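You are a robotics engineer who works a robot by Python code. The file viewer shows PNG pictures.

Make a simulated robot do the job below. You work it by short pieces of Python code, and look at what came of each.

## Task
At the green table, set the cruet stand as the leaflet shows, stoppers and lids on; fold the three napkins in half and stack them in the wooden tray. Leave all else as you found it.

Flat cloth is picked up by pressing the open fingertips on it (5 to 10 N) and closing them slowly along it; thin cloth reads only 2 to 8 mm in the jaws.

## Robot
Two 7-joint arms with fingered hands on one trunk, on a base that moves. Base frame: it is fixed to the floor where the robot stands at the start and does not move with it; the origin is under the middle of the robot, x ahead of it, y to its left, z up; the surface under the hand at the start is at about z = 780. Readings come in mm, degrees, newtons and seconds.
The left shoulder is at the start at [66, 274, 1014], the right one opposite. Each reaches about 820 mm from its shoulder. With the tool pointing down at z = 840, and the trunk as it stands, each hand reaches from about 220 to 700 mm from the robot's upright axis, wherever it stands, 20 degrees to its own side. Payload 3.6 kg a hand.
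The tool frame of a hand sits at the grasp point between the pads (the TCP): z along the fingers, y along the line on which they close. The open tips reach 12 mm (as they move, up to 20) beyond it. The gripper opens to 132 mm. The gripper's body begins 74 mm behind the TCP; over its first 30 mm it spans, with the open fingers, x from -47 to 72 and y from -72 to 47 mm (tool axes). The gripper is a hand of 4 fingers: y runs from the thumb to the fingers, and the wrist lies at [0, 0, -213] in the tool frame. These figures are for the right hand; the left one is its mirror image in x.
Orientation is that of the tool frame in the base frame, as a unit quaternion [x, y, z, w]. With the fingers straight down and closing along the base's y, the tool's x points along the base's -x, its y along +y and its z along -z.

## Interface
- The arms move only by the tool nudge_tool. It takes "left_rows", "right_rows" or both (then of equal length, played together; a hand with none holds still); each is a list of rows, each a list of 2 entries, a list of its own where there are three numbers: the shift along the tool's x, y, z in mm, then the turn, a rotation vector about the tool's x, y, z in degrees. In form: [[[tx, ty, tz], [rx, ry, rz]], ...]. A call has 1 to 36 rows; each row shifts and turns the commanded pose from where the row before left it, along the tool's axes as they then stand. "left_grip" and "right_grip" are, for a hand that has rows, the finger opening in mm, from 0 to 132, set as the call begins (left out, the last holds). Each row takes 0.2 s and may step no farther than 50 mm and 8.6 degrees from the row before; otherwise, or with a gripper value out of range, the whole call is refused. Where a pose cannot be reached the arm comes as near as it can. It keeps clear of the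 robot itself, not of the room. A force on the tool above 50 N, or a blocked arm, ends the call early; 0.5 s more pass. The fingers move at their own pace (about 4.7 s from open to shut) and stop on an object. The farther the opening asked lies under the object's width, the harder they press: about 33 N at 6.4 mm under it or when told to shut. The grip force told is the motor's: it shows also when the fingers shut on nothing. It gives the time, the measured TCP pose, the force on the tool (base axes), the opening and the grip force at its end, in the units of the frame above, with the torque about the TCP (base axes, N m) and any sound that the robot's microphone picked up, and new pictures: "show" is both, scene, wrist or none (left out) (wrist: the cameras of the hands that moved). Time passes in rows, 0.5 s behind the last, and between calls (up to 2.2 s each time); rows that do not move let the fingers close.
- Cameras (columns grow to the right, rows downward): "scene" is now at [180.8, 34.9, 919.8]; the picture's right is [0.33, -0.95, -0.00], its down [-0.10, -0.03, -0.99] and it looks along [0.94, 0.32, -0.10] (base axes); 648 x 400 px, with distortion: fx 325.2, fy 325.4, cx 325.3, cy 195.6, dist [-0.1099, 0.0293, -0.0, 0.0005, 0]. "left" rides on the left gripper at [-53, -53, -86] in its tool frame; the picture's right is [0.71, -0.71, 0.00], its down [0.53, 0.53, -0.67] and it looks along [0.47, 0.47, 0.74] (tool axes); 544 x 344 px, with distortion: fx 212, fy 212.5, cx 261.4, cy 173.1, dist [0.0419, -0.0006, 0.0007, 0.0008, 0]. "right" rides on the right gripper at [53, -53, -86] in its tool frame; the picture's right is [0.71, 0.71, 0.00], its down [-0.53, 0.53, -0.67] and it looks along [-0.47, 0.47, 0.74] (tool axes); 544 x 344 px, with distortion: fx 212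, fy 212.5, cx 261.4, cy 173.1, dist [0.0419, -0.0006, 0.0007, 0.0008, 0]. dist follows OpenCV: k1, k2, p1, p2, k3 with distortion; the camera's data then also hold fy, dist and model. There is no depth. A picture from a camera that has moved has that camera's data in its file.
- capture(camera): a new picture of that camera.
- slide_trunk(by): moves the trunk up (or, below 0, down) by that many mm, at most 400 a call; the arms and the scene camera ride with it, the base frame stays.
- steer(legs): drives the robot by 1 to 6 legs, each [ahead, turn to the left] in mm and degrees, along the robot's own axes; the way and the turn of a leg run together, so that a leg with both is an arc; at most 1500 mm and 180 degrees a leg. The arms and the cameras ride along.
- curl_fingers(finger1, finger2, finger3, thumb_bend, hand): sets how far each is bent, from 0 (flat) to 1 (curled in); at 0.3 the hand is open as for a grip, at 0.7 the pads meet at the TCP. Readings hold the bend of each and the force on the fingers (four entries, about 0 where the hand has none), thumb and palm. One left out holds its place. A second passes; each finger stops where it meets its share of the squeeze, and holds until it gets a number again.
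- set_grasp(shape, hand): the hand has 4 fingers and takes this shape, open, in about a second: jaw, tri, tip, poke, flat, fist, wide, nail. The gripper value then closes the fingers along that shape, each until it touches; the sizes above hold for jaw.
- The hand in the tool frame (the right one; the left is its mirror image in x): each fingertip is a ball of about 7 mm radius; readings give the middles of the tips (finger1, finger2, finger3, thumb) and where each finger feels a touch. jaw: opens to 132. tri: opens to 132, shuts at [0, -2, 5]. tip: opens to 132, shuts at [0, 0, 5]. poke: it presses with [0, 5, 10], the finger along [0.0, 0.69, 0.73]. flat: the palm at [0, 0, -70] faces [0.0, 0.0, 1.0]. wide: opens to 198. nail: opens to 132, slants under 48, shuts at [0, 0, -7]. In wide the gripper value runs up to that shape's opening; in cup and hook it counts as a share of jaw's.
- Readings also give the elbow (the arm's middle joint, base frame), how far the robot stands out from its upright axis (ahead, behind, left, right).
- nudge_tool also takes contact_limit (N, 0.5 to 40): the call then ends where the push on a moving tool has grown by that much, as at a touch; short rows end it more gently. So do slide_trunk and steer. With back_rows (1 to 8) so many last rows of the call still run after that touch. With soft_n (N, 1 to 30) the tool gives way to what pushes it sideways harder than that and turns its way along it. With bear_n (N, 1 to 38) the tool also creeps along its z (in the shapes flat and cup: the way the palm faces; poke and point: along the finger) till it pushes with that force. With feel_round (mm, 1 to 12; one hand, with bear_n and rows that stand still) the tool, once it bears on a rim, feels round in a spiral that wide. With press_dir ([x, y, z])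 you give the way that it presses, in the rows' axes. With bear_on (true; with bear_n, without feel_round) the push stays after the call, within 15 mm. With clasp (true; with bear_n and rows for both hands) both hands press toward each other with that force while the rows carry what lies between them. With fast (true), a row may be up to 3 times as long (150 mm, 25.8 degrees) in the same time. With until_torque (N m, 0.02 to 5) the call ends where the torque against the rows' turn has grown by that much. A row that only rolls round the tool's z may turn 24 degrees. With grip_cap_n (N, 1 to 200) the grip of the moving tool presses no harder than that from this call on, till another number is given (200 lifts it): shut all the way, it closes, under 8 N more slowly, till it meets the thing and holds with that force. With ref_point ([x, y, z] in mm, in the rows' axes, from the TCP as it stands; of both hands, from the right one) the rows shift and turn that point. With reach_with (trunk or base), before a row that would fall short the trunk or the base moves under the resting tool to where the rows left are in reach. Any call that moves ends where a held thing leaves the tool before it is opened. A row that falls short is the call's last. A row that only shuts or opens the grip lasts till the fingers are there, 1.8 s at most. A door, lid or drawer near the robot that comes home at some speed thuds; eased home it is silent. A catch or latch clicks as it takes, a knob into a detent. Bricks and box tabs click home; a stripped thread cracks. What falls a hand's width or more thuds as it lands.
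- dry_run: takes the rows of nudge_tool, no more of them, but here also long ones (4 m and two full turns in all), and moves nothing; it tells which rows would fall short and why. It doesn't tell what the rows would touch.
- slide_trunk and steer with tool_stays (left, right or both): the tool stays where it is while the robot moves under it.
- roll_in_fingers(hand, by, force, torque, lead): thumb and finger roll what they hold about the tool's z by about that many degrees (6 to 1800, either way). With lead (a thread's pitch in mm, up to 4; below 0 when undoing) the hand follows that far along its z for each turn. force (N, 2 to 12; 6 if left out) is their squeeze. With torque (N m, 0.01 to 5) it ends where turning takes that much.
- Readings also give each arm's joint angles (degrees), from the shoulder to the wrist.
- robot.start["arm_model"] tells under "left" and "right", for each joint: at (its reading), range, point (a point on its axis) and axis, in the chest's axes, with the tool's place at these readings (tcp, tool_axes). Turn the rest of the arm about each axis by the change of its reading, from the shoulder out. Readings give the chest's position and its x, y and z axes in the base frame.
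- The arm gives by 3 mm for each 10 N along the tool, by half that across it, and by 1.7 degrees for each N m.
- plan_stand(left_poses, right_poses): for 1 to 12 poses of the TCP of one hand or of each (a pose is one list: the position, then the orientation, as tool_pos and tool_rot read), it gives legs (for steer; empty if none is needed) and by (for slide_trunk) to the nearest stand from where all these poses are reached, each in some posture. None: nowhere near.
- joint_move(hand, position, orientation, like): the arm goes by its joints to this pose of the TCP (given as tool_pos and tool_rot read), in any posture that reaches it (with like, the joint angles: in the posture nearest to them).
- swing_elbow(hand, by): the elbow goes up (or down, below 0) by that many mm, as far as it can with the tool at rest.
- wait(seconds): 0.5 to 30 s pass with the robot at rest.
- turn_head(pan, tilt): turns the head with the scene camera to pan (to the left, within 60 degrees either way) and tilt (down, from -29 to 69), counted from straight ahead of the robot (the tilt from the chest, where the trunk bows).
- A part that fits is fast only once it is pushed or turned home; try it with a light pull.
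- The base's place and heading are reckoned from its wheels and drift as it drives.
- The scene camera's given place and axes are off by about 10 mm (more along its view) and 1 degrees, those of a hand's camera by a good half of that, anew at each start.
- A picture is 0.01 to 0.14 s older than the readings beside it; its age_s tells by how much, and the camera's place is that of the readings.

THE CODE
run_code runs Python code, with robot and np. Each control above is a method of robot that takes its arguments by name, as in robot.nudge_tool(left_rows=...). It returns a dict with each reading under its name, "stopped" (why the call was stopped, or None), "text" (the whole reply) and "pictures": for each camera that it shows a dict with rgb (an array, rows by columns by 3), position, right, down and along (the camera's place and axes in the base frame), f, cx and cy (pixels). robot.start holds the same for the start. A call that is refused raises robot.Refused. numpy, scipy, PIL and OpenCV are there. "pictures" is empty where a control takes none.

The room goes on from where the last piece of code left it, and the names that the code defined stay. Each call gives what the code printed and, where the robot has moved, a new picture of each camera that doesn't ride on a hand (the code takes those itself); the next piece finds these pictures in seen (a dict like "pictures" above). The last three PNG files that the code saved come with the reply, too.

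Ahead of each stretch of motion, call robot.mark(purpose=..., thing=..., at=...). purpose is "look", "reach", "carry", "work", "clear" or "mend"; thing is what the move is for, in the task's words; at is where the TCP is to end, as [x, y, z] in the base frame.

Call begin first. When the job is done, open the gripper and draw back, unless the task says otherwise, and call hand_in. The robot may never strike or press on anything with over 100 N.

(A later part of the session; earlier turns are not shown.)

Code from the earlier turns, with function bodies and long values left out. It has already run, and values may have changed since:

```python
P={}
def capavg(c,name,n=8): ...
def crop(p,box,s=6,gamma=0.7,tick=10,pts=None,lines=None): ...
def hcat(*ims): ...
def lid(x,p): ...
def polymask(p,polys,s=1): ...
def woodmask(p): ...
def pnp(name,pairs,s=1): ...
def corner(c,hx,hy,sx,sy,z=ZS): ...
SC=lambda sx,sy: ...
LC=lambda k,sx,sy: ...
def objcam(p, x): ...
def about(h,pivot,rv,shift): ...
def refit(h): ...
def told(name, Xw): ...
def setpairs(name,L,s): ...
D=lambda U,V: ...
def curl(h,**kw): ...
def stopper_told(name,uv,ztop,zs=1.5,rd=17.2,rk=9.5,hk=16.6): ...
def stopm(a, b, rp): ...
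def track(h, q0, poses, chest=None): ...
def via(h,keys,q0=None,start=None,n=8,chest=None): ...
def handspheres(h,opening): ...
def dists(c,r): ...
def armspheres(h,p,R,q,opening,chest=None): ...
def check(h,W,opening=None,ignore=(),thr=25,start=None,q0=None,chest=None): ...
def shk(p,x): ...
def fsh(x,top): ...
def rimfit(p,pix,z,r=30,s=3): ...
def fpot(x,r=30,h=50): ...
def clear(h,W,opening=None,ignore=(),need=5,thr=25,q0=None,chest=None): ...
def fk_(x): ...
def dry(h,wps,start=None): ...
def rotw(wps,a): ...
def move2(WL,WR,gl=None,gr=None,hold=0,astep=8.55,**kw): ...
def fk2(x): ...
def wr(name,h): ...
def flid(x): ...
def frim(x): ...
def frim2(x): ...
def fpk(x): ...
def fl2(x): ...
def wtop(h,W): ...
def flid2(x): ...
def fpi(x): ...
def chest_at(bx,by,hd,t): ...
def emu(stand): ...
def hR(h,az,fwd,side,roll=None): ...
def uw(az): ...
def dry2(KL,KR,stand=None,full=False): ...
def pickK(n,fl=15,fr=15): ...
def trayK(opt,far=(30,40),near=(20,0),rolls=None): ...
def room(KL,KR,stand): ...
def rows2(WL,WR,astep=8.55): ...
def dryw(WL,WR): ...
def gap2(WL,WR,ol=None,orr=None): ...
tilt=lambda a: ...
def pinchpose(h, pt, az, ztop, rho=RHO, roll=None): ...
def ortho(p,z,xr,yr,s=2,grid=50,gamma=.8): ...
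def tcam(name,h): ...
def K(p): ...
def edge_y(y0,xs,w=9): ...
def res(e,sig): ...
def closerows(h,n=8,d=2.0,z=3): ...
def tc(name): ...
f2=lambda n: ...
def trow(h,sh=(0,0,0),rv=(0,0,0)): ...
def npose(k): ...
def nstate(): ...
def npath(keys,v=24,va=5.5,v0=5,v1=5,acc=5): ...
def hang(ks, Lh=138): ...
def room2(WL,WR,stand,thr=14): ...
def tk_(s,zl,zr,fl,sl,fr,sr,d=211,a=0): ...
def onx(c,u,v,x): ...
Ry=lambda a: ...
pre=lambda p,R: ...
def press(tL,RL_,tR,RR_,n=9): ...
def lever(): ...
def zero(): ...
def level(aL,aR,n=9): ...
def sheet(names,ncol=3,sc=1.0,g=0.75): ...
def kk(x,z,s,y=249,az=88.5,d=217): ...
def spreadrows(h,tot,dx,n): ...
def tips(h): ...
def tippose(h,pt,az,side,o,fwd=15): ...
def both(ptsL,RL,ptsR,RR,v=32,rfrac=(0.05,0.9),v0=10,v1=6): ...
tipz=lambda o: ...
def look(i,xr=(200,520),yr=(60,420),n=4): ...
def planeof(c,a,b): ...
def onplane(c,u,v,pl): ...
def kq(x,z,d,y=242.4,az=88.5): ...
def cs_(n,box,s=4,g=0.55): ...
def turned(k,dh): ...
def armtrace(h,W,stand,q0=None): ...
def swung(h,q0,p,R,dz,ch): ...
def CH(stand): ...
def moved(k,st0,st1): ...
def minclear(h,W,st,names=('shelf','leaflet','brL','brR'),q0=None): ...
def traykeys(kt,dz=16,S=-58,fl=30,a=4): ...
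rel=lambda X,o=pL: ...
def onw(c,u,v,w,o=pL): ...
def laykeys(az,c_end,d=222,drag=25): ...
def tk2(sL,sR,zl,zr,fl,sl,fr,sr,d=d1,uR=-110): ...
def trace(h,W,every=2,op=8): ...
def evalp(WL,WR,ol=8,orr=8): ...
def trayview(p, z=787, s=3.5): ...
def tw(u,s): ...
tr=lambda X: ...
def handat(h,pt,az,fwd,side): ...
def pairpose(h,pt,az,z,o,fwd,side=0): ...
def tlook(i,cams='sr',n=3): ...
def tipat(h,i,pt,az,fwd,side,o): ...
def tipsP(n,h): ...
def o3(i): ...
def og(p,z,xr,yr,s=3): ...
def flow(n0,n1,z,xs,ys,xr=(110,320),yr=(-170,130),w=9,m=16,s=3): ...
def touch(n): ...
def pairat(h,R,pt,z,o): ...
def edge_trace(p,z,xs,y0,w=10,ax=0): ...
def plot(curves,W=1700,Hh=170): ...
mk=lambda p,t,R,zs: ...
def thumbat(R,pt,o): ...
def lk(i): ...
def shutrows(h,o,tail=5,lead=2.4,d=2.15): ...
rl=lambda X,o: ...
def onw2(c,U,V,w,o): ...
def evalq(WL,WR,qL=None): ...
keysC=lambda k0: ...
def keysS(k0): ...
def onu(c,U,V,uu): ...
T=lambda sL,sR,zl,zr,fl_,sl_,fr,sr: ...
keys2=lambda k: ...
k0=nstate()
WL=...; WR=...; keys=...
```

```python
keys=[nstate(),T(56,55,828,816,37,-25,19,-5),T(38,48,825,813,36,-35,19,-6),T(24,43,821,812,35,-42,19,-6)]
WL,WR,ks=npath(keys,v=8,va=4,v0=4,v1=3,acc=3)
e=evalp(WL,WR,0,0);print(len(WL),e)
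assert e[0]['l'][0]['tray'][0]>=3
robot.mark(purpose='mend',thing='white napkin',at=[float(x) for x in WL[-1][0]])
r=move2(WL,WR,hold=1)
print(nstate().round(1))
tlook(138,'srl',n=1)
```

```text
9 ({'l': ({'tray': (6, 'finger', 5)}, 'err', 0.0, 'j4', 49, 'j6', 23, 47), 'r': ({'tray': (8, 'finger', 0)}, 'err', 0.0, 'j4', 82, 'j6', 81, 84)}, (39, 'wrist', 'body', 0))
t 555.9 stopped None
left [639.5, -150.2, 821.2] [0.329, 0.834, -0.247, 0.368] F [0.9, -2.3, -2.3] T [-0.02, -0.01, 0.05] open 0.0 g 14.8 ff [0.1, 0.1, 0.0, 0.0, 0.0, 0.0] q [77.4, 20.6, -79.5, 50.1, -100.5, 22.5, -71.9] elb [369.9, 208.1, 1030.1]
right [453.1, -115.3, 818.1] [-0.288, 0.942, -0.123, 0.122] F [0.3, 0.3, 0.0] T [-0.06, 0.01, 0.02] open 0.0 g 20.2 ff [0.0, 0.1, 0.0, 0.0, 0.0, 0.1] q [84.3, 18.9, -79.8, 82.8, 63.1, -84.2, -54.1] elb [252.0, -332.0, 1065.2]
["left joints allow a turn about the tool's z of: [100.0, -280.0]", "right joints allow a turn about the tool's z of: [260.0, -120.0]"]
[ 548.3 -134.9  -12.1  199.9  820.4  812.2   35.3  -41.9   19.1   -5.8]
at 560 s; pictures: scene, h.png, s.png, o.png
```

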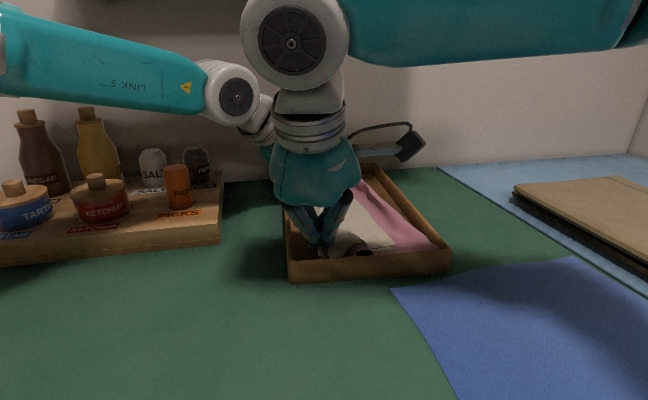

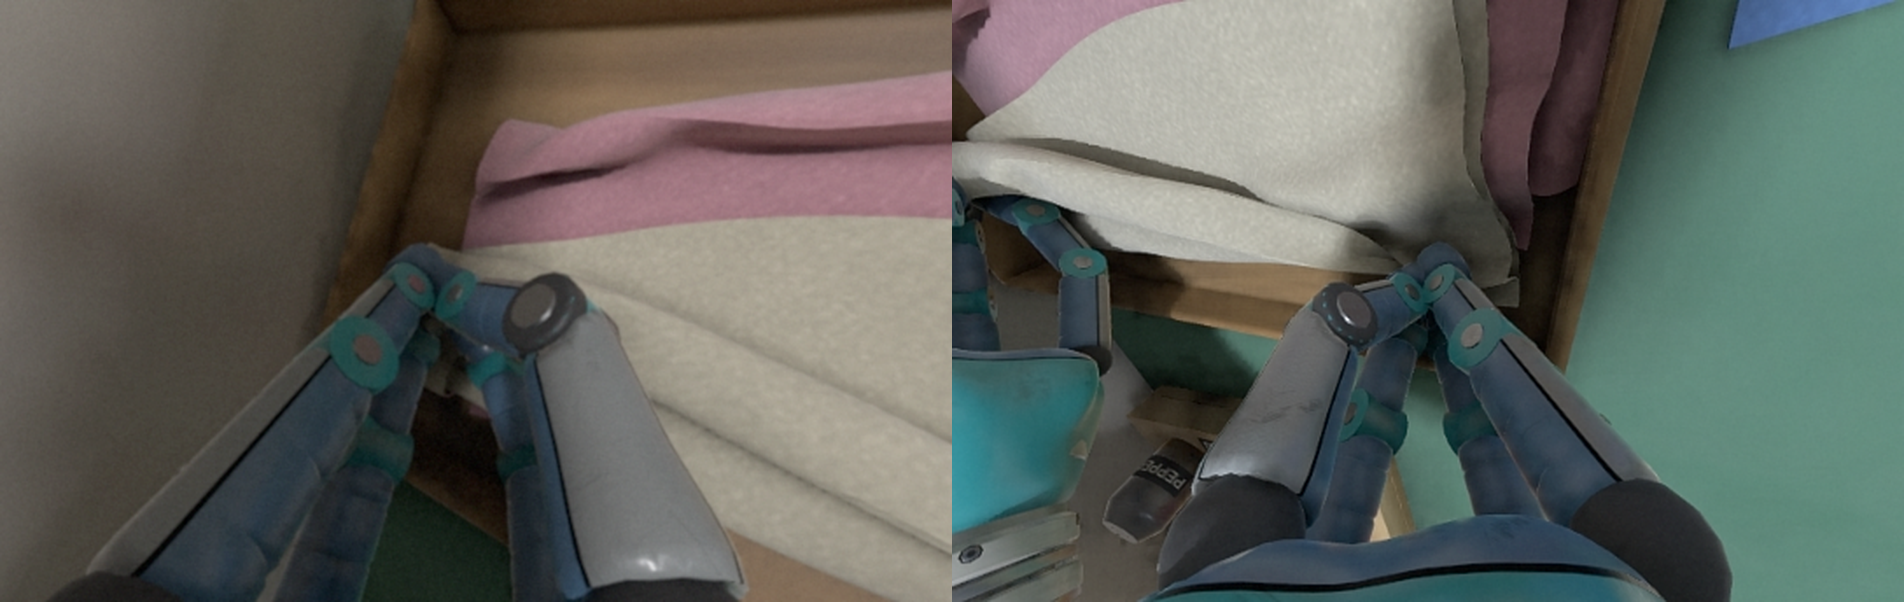

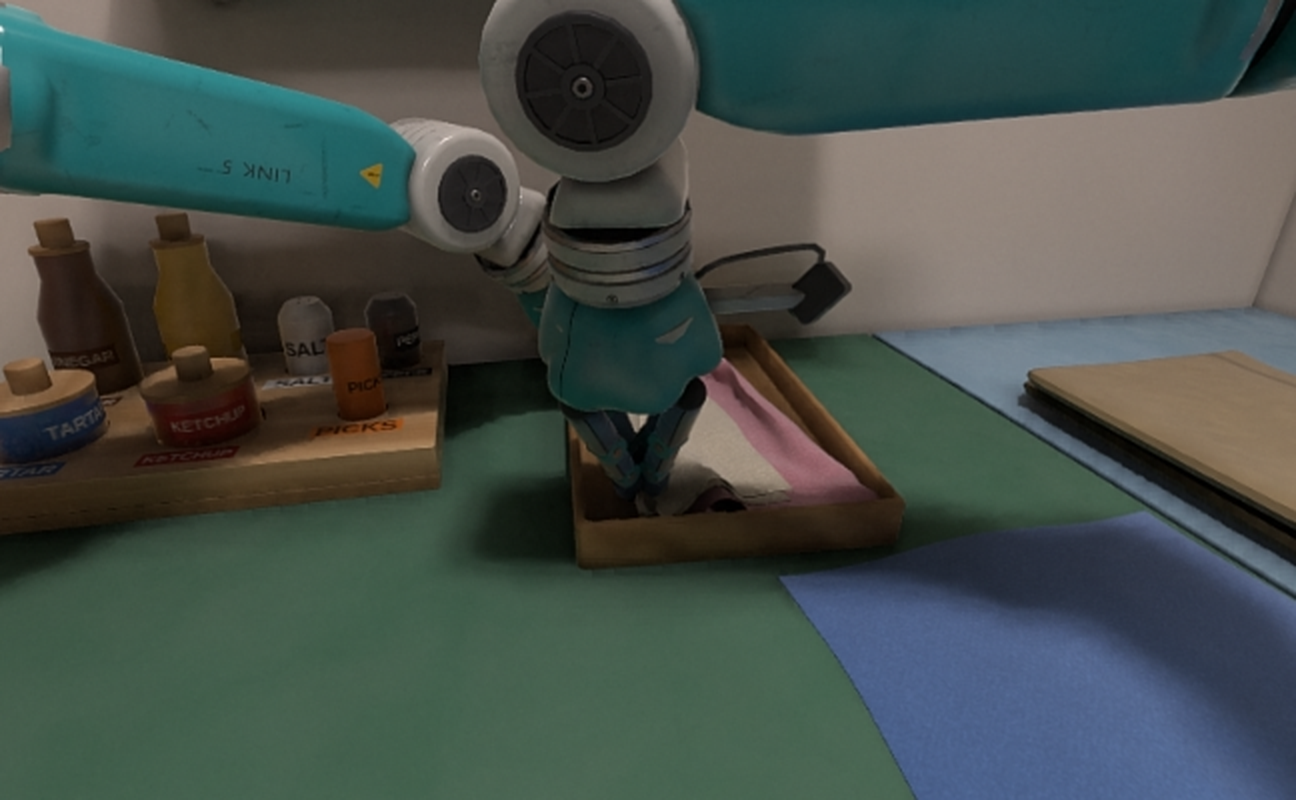

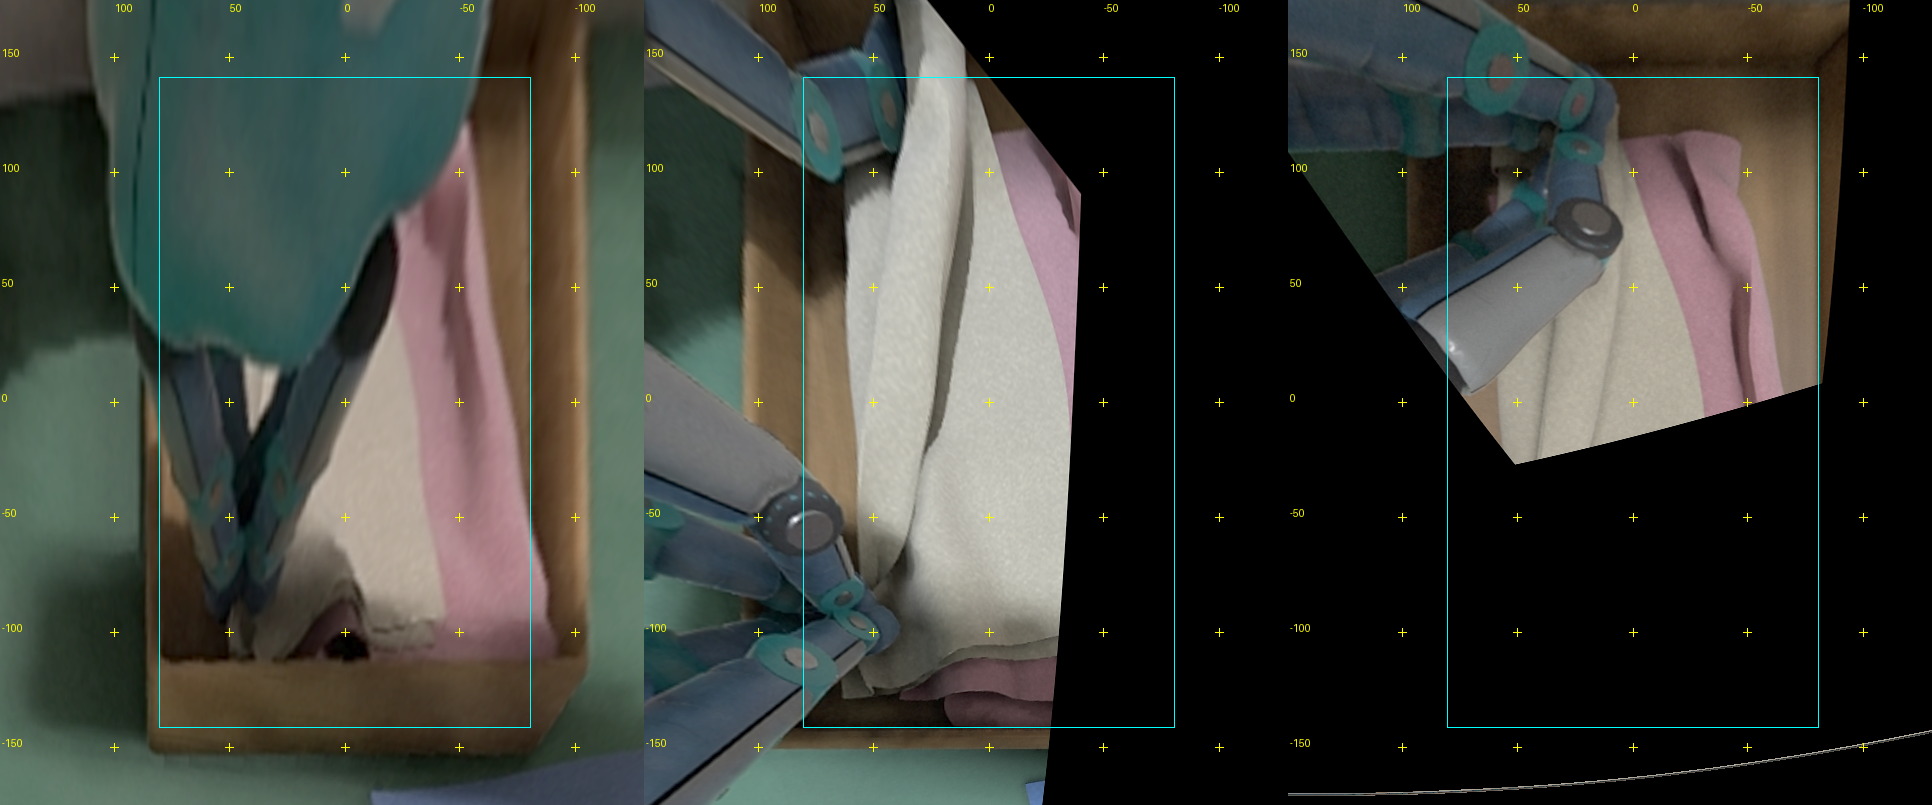

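```python
crop(P['r138'],(0,0,380,200),s=5,tick=20).save('a.png')
crop(P['l138'],(200,100,544,344),s=5,tick=20).save('b.png')
hcat(crop(P['s134'],(360,80,470,250),s=6),crop(P['r134'],(0,30,200,200),s=6,tick=20)).save('c.png')
```

```text
at 560 s; pictures: a.png, b.png, c.png
```

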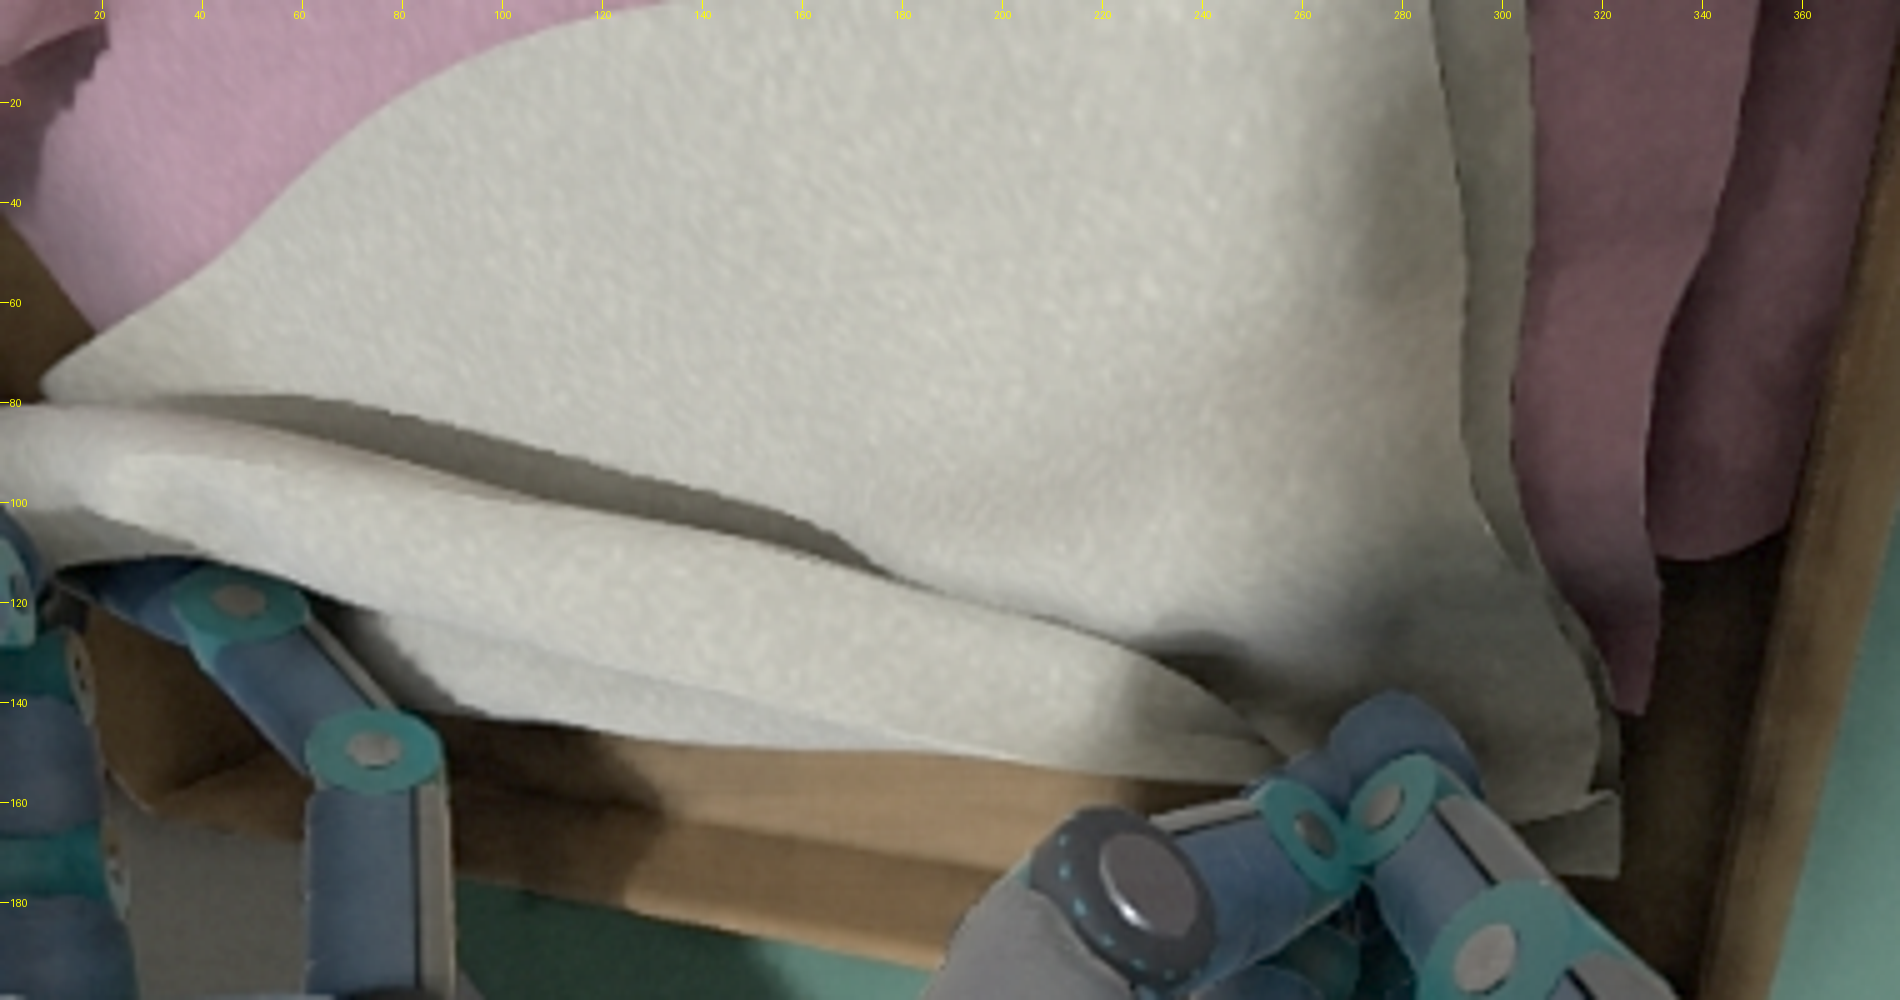

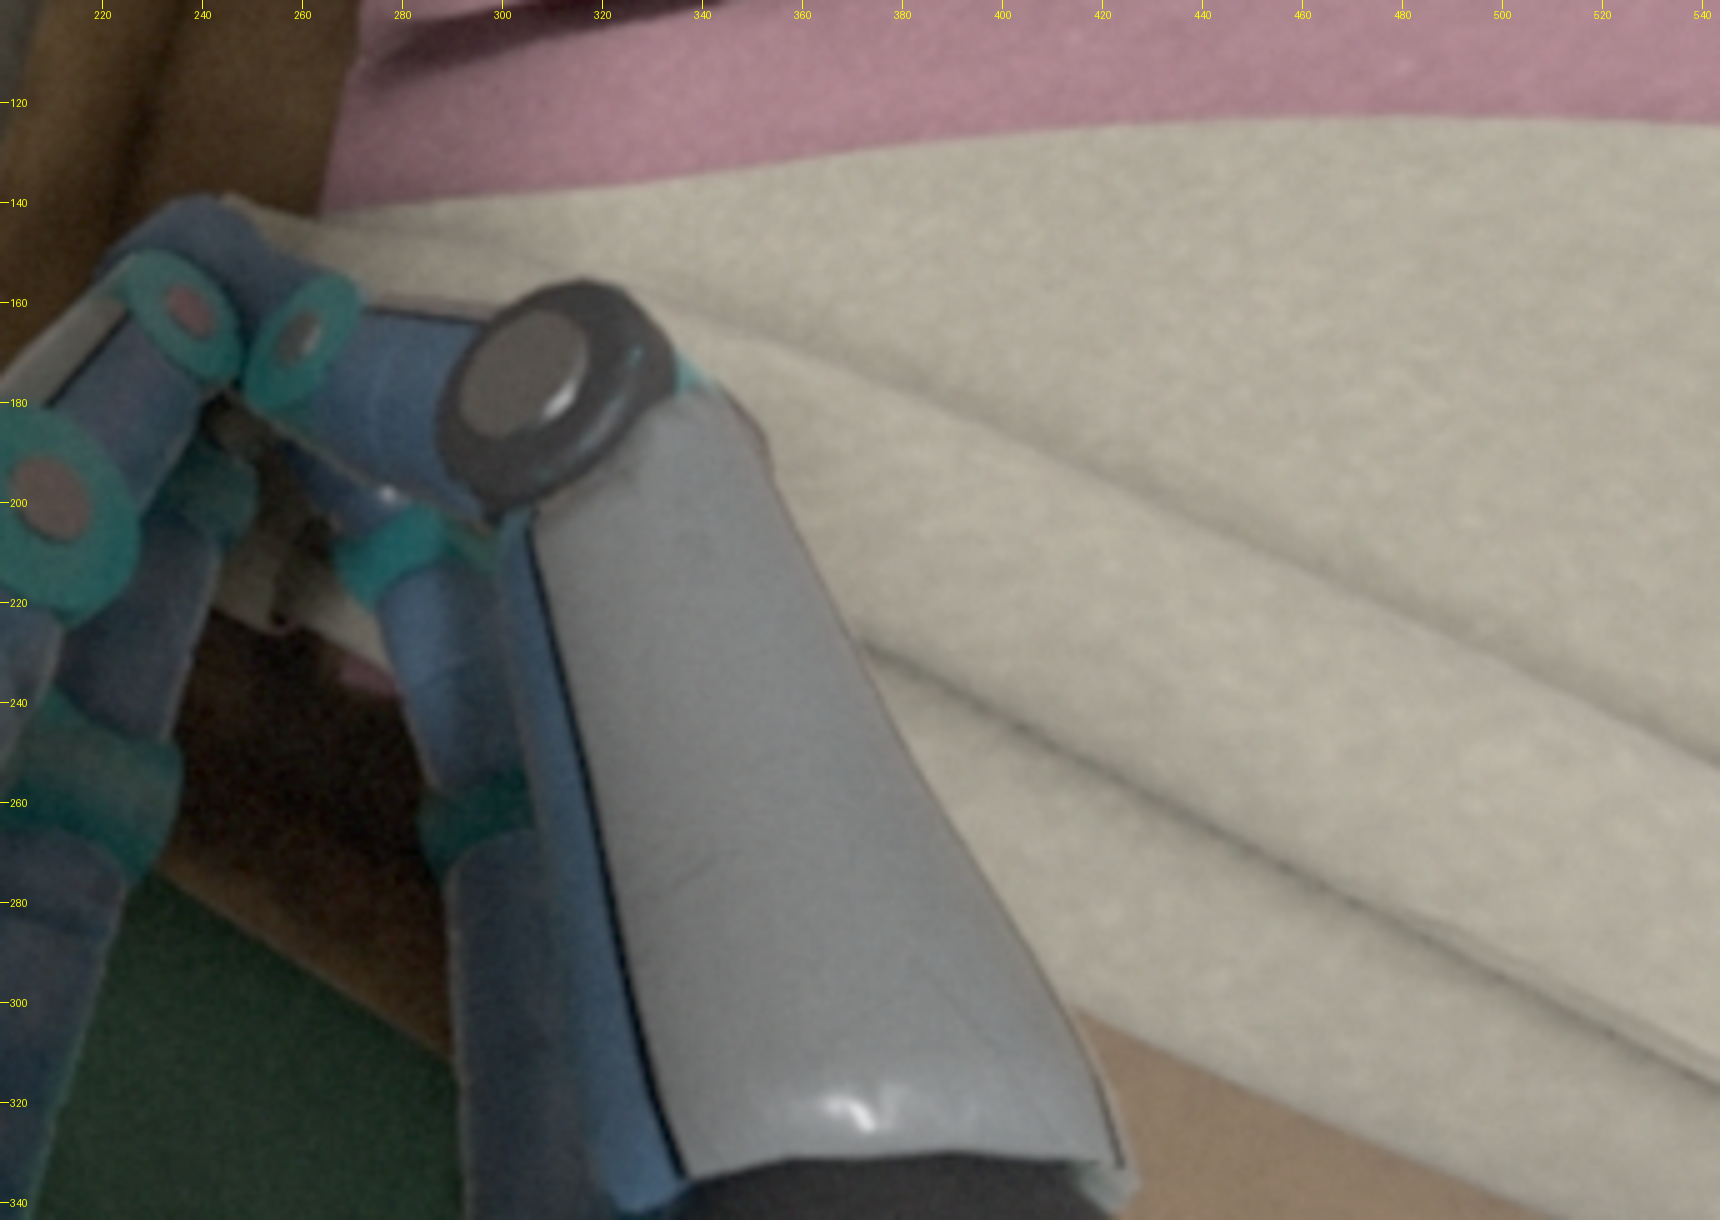

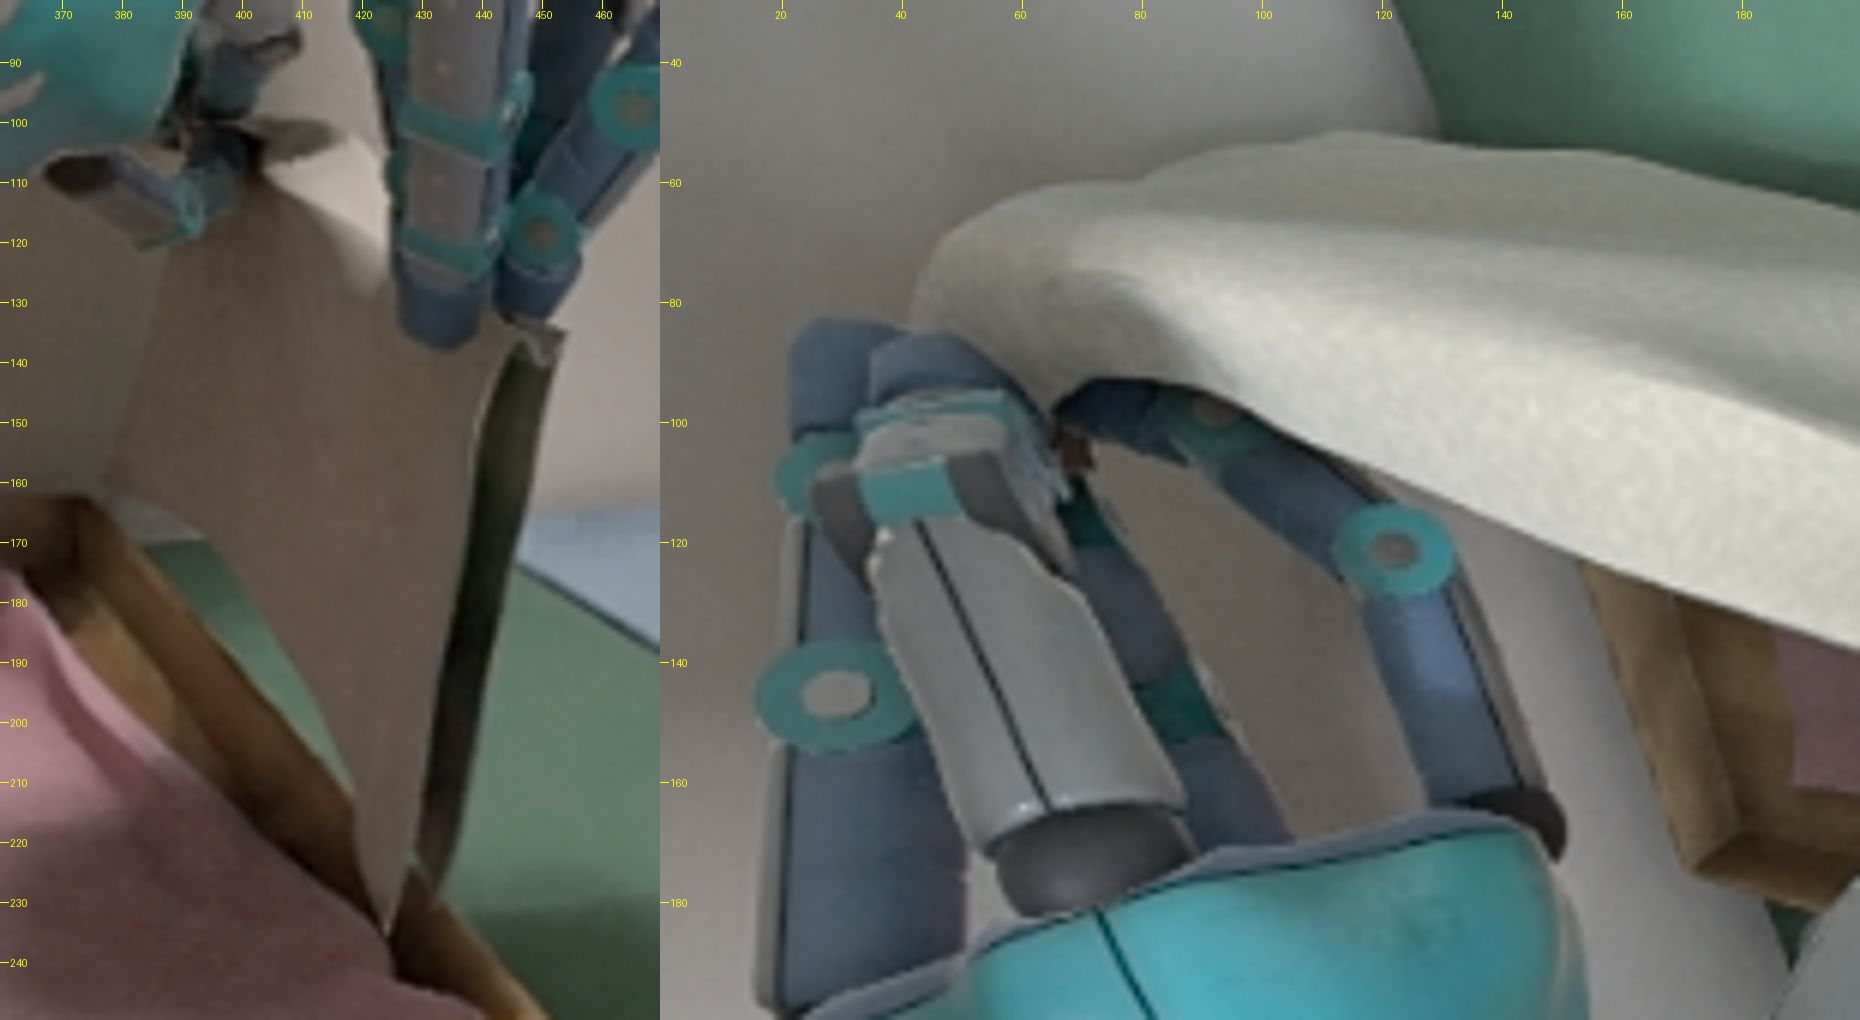

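```python
for s in (30,):
  for fl_,sl_ in ((30,-20),(30,-30),(24,-20),(24,-30),(24,-40),(18,-20),(18,-30),(18,-40)):
    for z in (804,808,812,816,820,824):
        k=T(s,45,z,814,fl_,sl_,19,-6);a,b=npose(k)
        o,g=evalp([(*a,50)],[(*b,50)],0,0);o2,g2=evalp([(*a,50)],[(*b,50)],22,22)
        c=o['l'][0].get('tray',(22,))[0];c2=o2['l'][0].get('tray',(22,))[0];t=o2['l'][0].get('table',(22,))[0]
        if min(c,c2)>=3 and t>=16:print(s,fl_,sl_,'z',z,'tray',c,c2,'table',t,'gap',g[0],'err',o['l'][2],'j4',o['l'][4],'j6',o['l'][6],{n:v for n,v in o['l'][0].items() if n not in('tray','table')});break
keys=[nstate(),T(45,60,835,813,36,-36,19,-5),T(44,52,865,843,39,-39,20,-6),T(15,12,900,890,42,-46,22,-7),T(-25,-28,927,924,42,-54,23,-6),T(-68,-60,934,938,42,-60,24,-6),T(-93,-76,930,938,42,-62,24,-6)]
WL,WR,ks=npath(keys,v=15,va=4,v0=4,v1=4,acc=3)
print(len(WL),evalp(WL,WR,0,0))
```

```text
30 30 -20 z 812 tray 9 5 table 17 gap 44 err 0.0 j4 32 j6 42 {}
30 30 -30 z 816 tray 7 3 table 18 gap 74 err 0.0 j4 40 j6 35 {}
30 24 -20 z 812 tray 12 8 table 18 gap 32 err 3.4 j4 11 j6 48 {}
30 24 -30 z 816 tray 9 5 table 20 gap 72 err 0.1 j4 25 j6 43 {}
30 24 -40 z 820 tray 7 3 table 21 gap 100 err 0.1 j4 32 j6 39 {}
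30 18 -20 z 812 tray 14 11 table 19 gap 39 err 16.2 j4 11 j6 51 {}
30 18 -30 z 812 tray 7 4 table 17 gap 62 err 10.0 j4 11 j6 49 {}
30 18 -40 z 820 tray 8 5 table 22 gap 84 err 5.3 j4 11 j6 48 {}
20 ({'l': ({'tray': (6, 'finger', 1)}, 'err', 0.0, 'j4', 40, 'j6', 12, 33), 'r': ({'tray': (5, 'finger', 2)}, 'err', 0.0, 'j4', 80, 'j6', 83, 89)}, (46, 'wrist', 'body', 8))
at 560 s; pictures: none, as the robot has not moved
```

```python
robot.mark(purpose='mend',thing='white napkin',at=[float(x) for x in WL[-1][0]])
r=move2(WL,WR,hold=1)
print(nstate().round(1))
tlook(139,'srl',n=1)
```

```text
t 564.8 stopped None
left [625.5, -265.7, 929.4] [0.215, 0.793, -0.374, 0.43] F [0.7, -3.1, -2.9] T [-0.19, -0.13, 0.15] open 0.0 g 14.4 ff [0.0, 0.0, 0.0, 0.1, 0.1, 0.0] q [85.7, 8.6, -78.9, 40.5, -118.0, 11.2, -37.4] elb [350.9, 134.1, 1059.0]
right [437.7, -232.6, 943.7] [-0.289, 0.933, -0.143, 0.157] F [-0.1, -0.1, -0.6] T [-0.03, -0.06, 0.04] open 0.0 g 19.6 ff [0.1, 0.0, 0.0, 0.1, 0.0, 0.0] q [88.6, 43.5, -71.3, 103.8, 69.3, -90.7, -59.3] elb [210.1, -444.0, 1135.0]
["left joints allow a turn about the tool's z of: [210.0, -190.0]", "right joints allow a turn about the tool's z of: [240.0, -110.0]"]
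[ 534.1 -251.7  -11.7  201.   930.4  938.    42.   -61.9   23.8   -6. ]
at 569 s; pictures: scene, h.png, s.png, o.png
```

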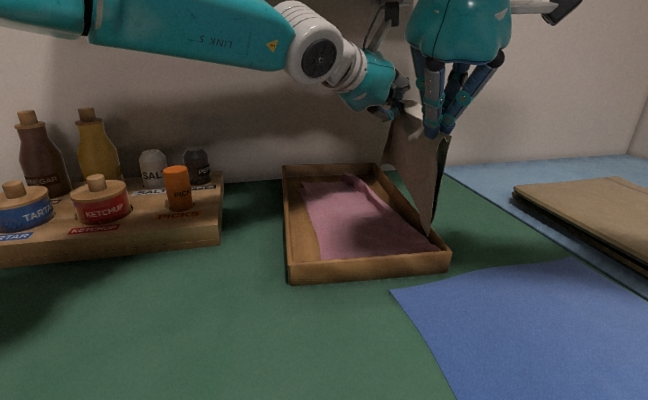

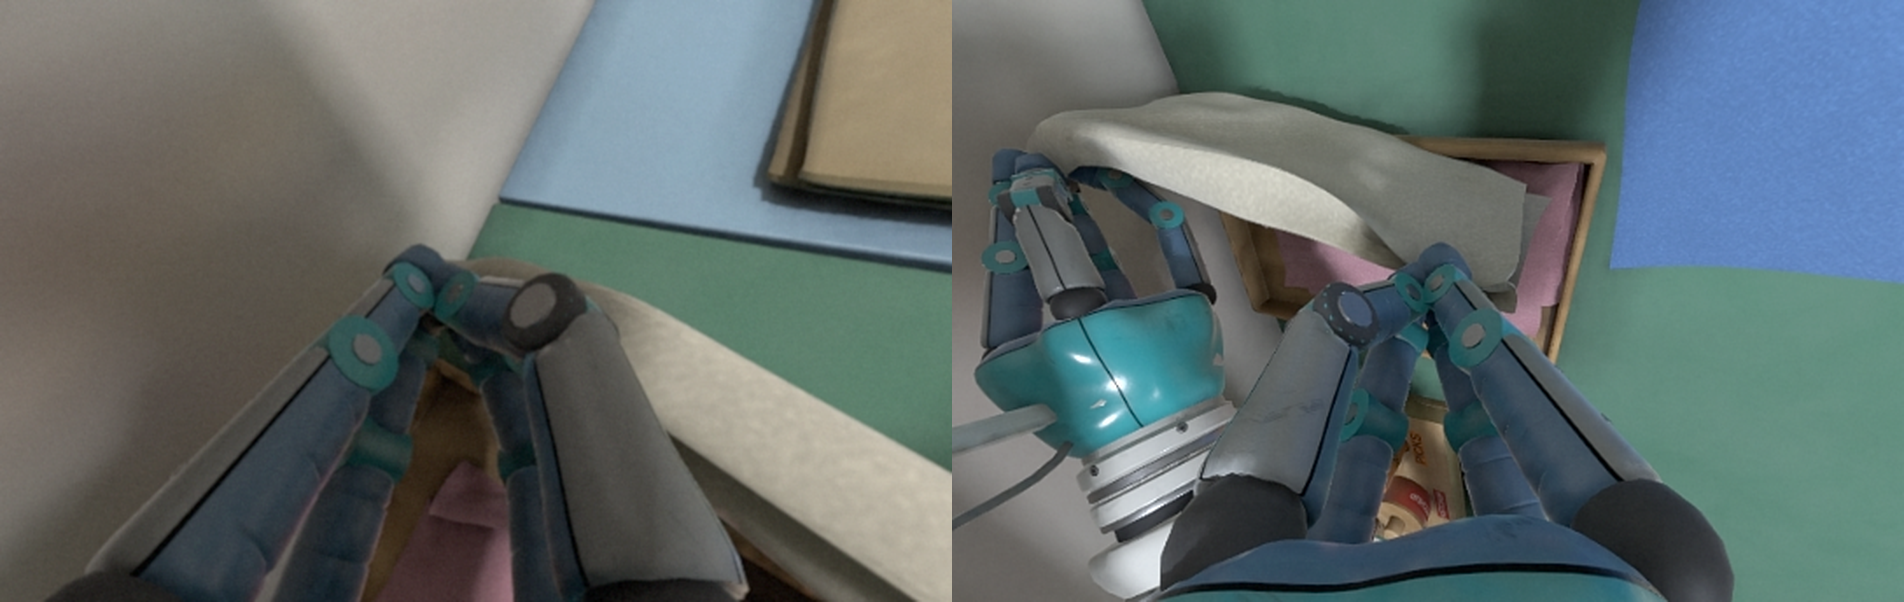

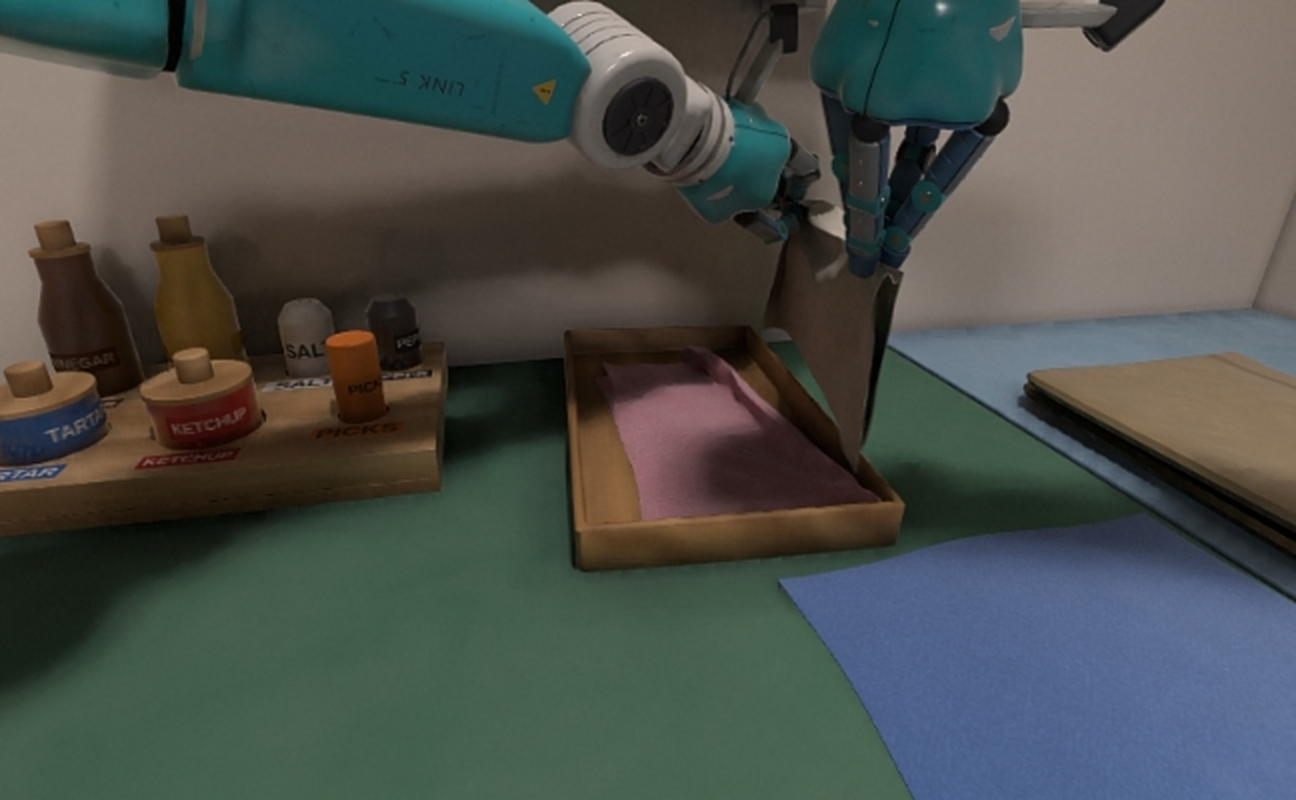

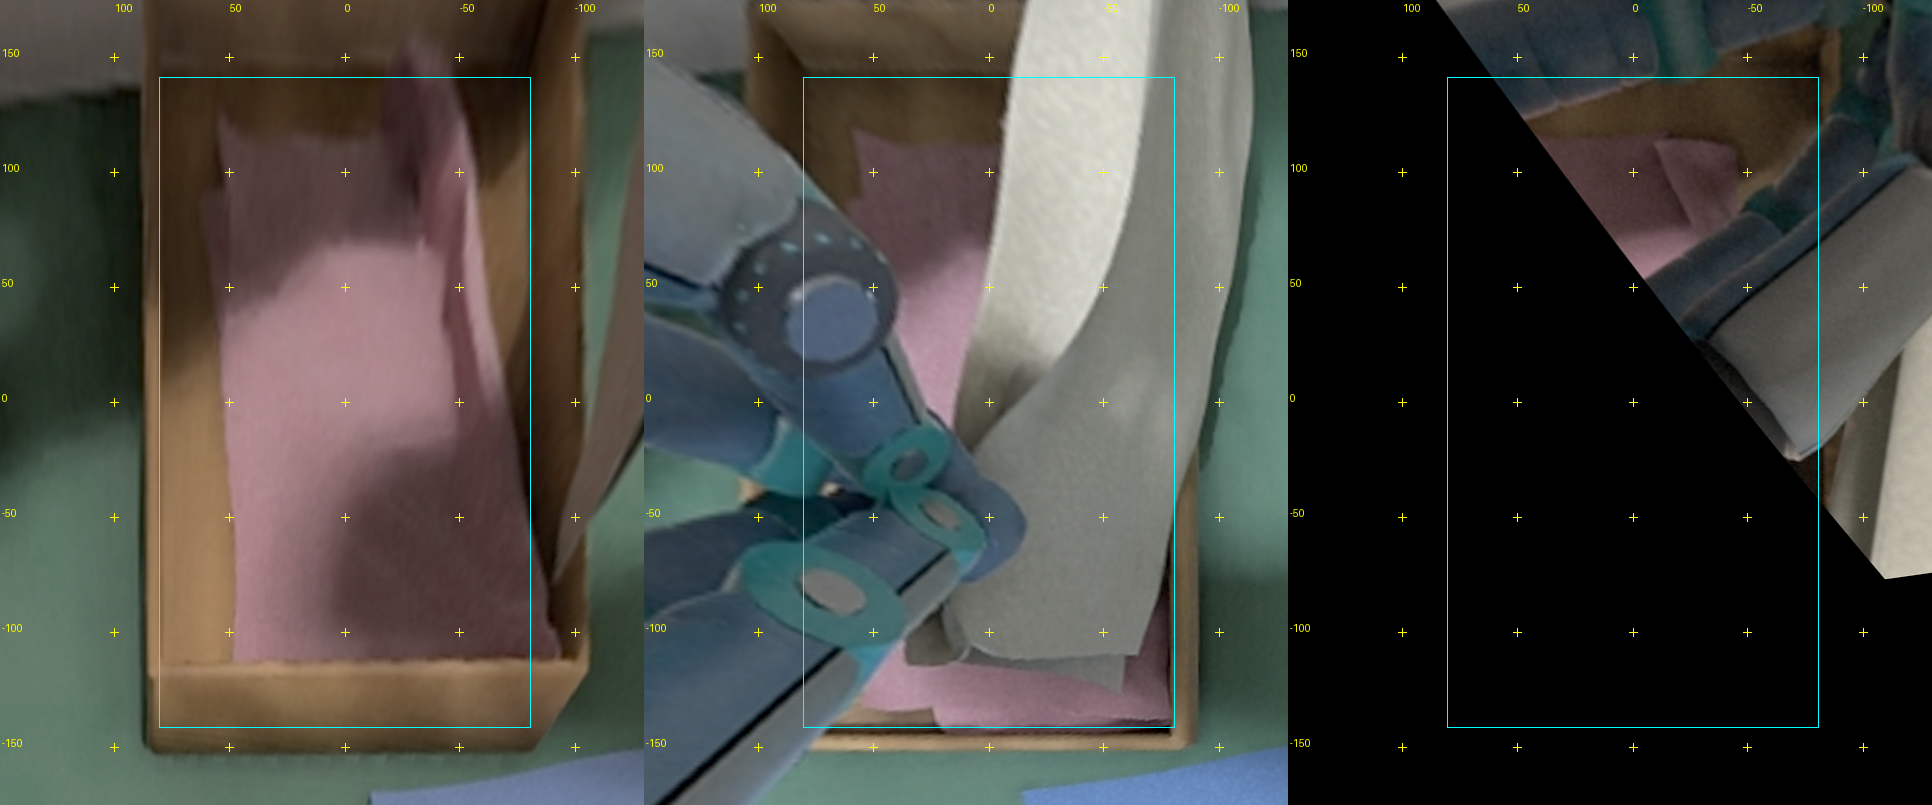

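```python
capavg('scene','s140',3);capavg('left','l140',2)
hcat(crop(P['s140'],(290,150,450,260),s=7),crop(P['l140'],(220,220,320,344),s=6,tick=20)).save('a.png')
crop(P['l138'],(230,20,544,150),s=5,tick=20).save('b.png')
hcat(crop(P['s134'],(290,150,450,260),s=7),crop(P['l134'],(220,220,320,344),s=6,tick=20)).save('c.png')
```

```text
at 573 s; pictures: a.png, b.png, c.png
```

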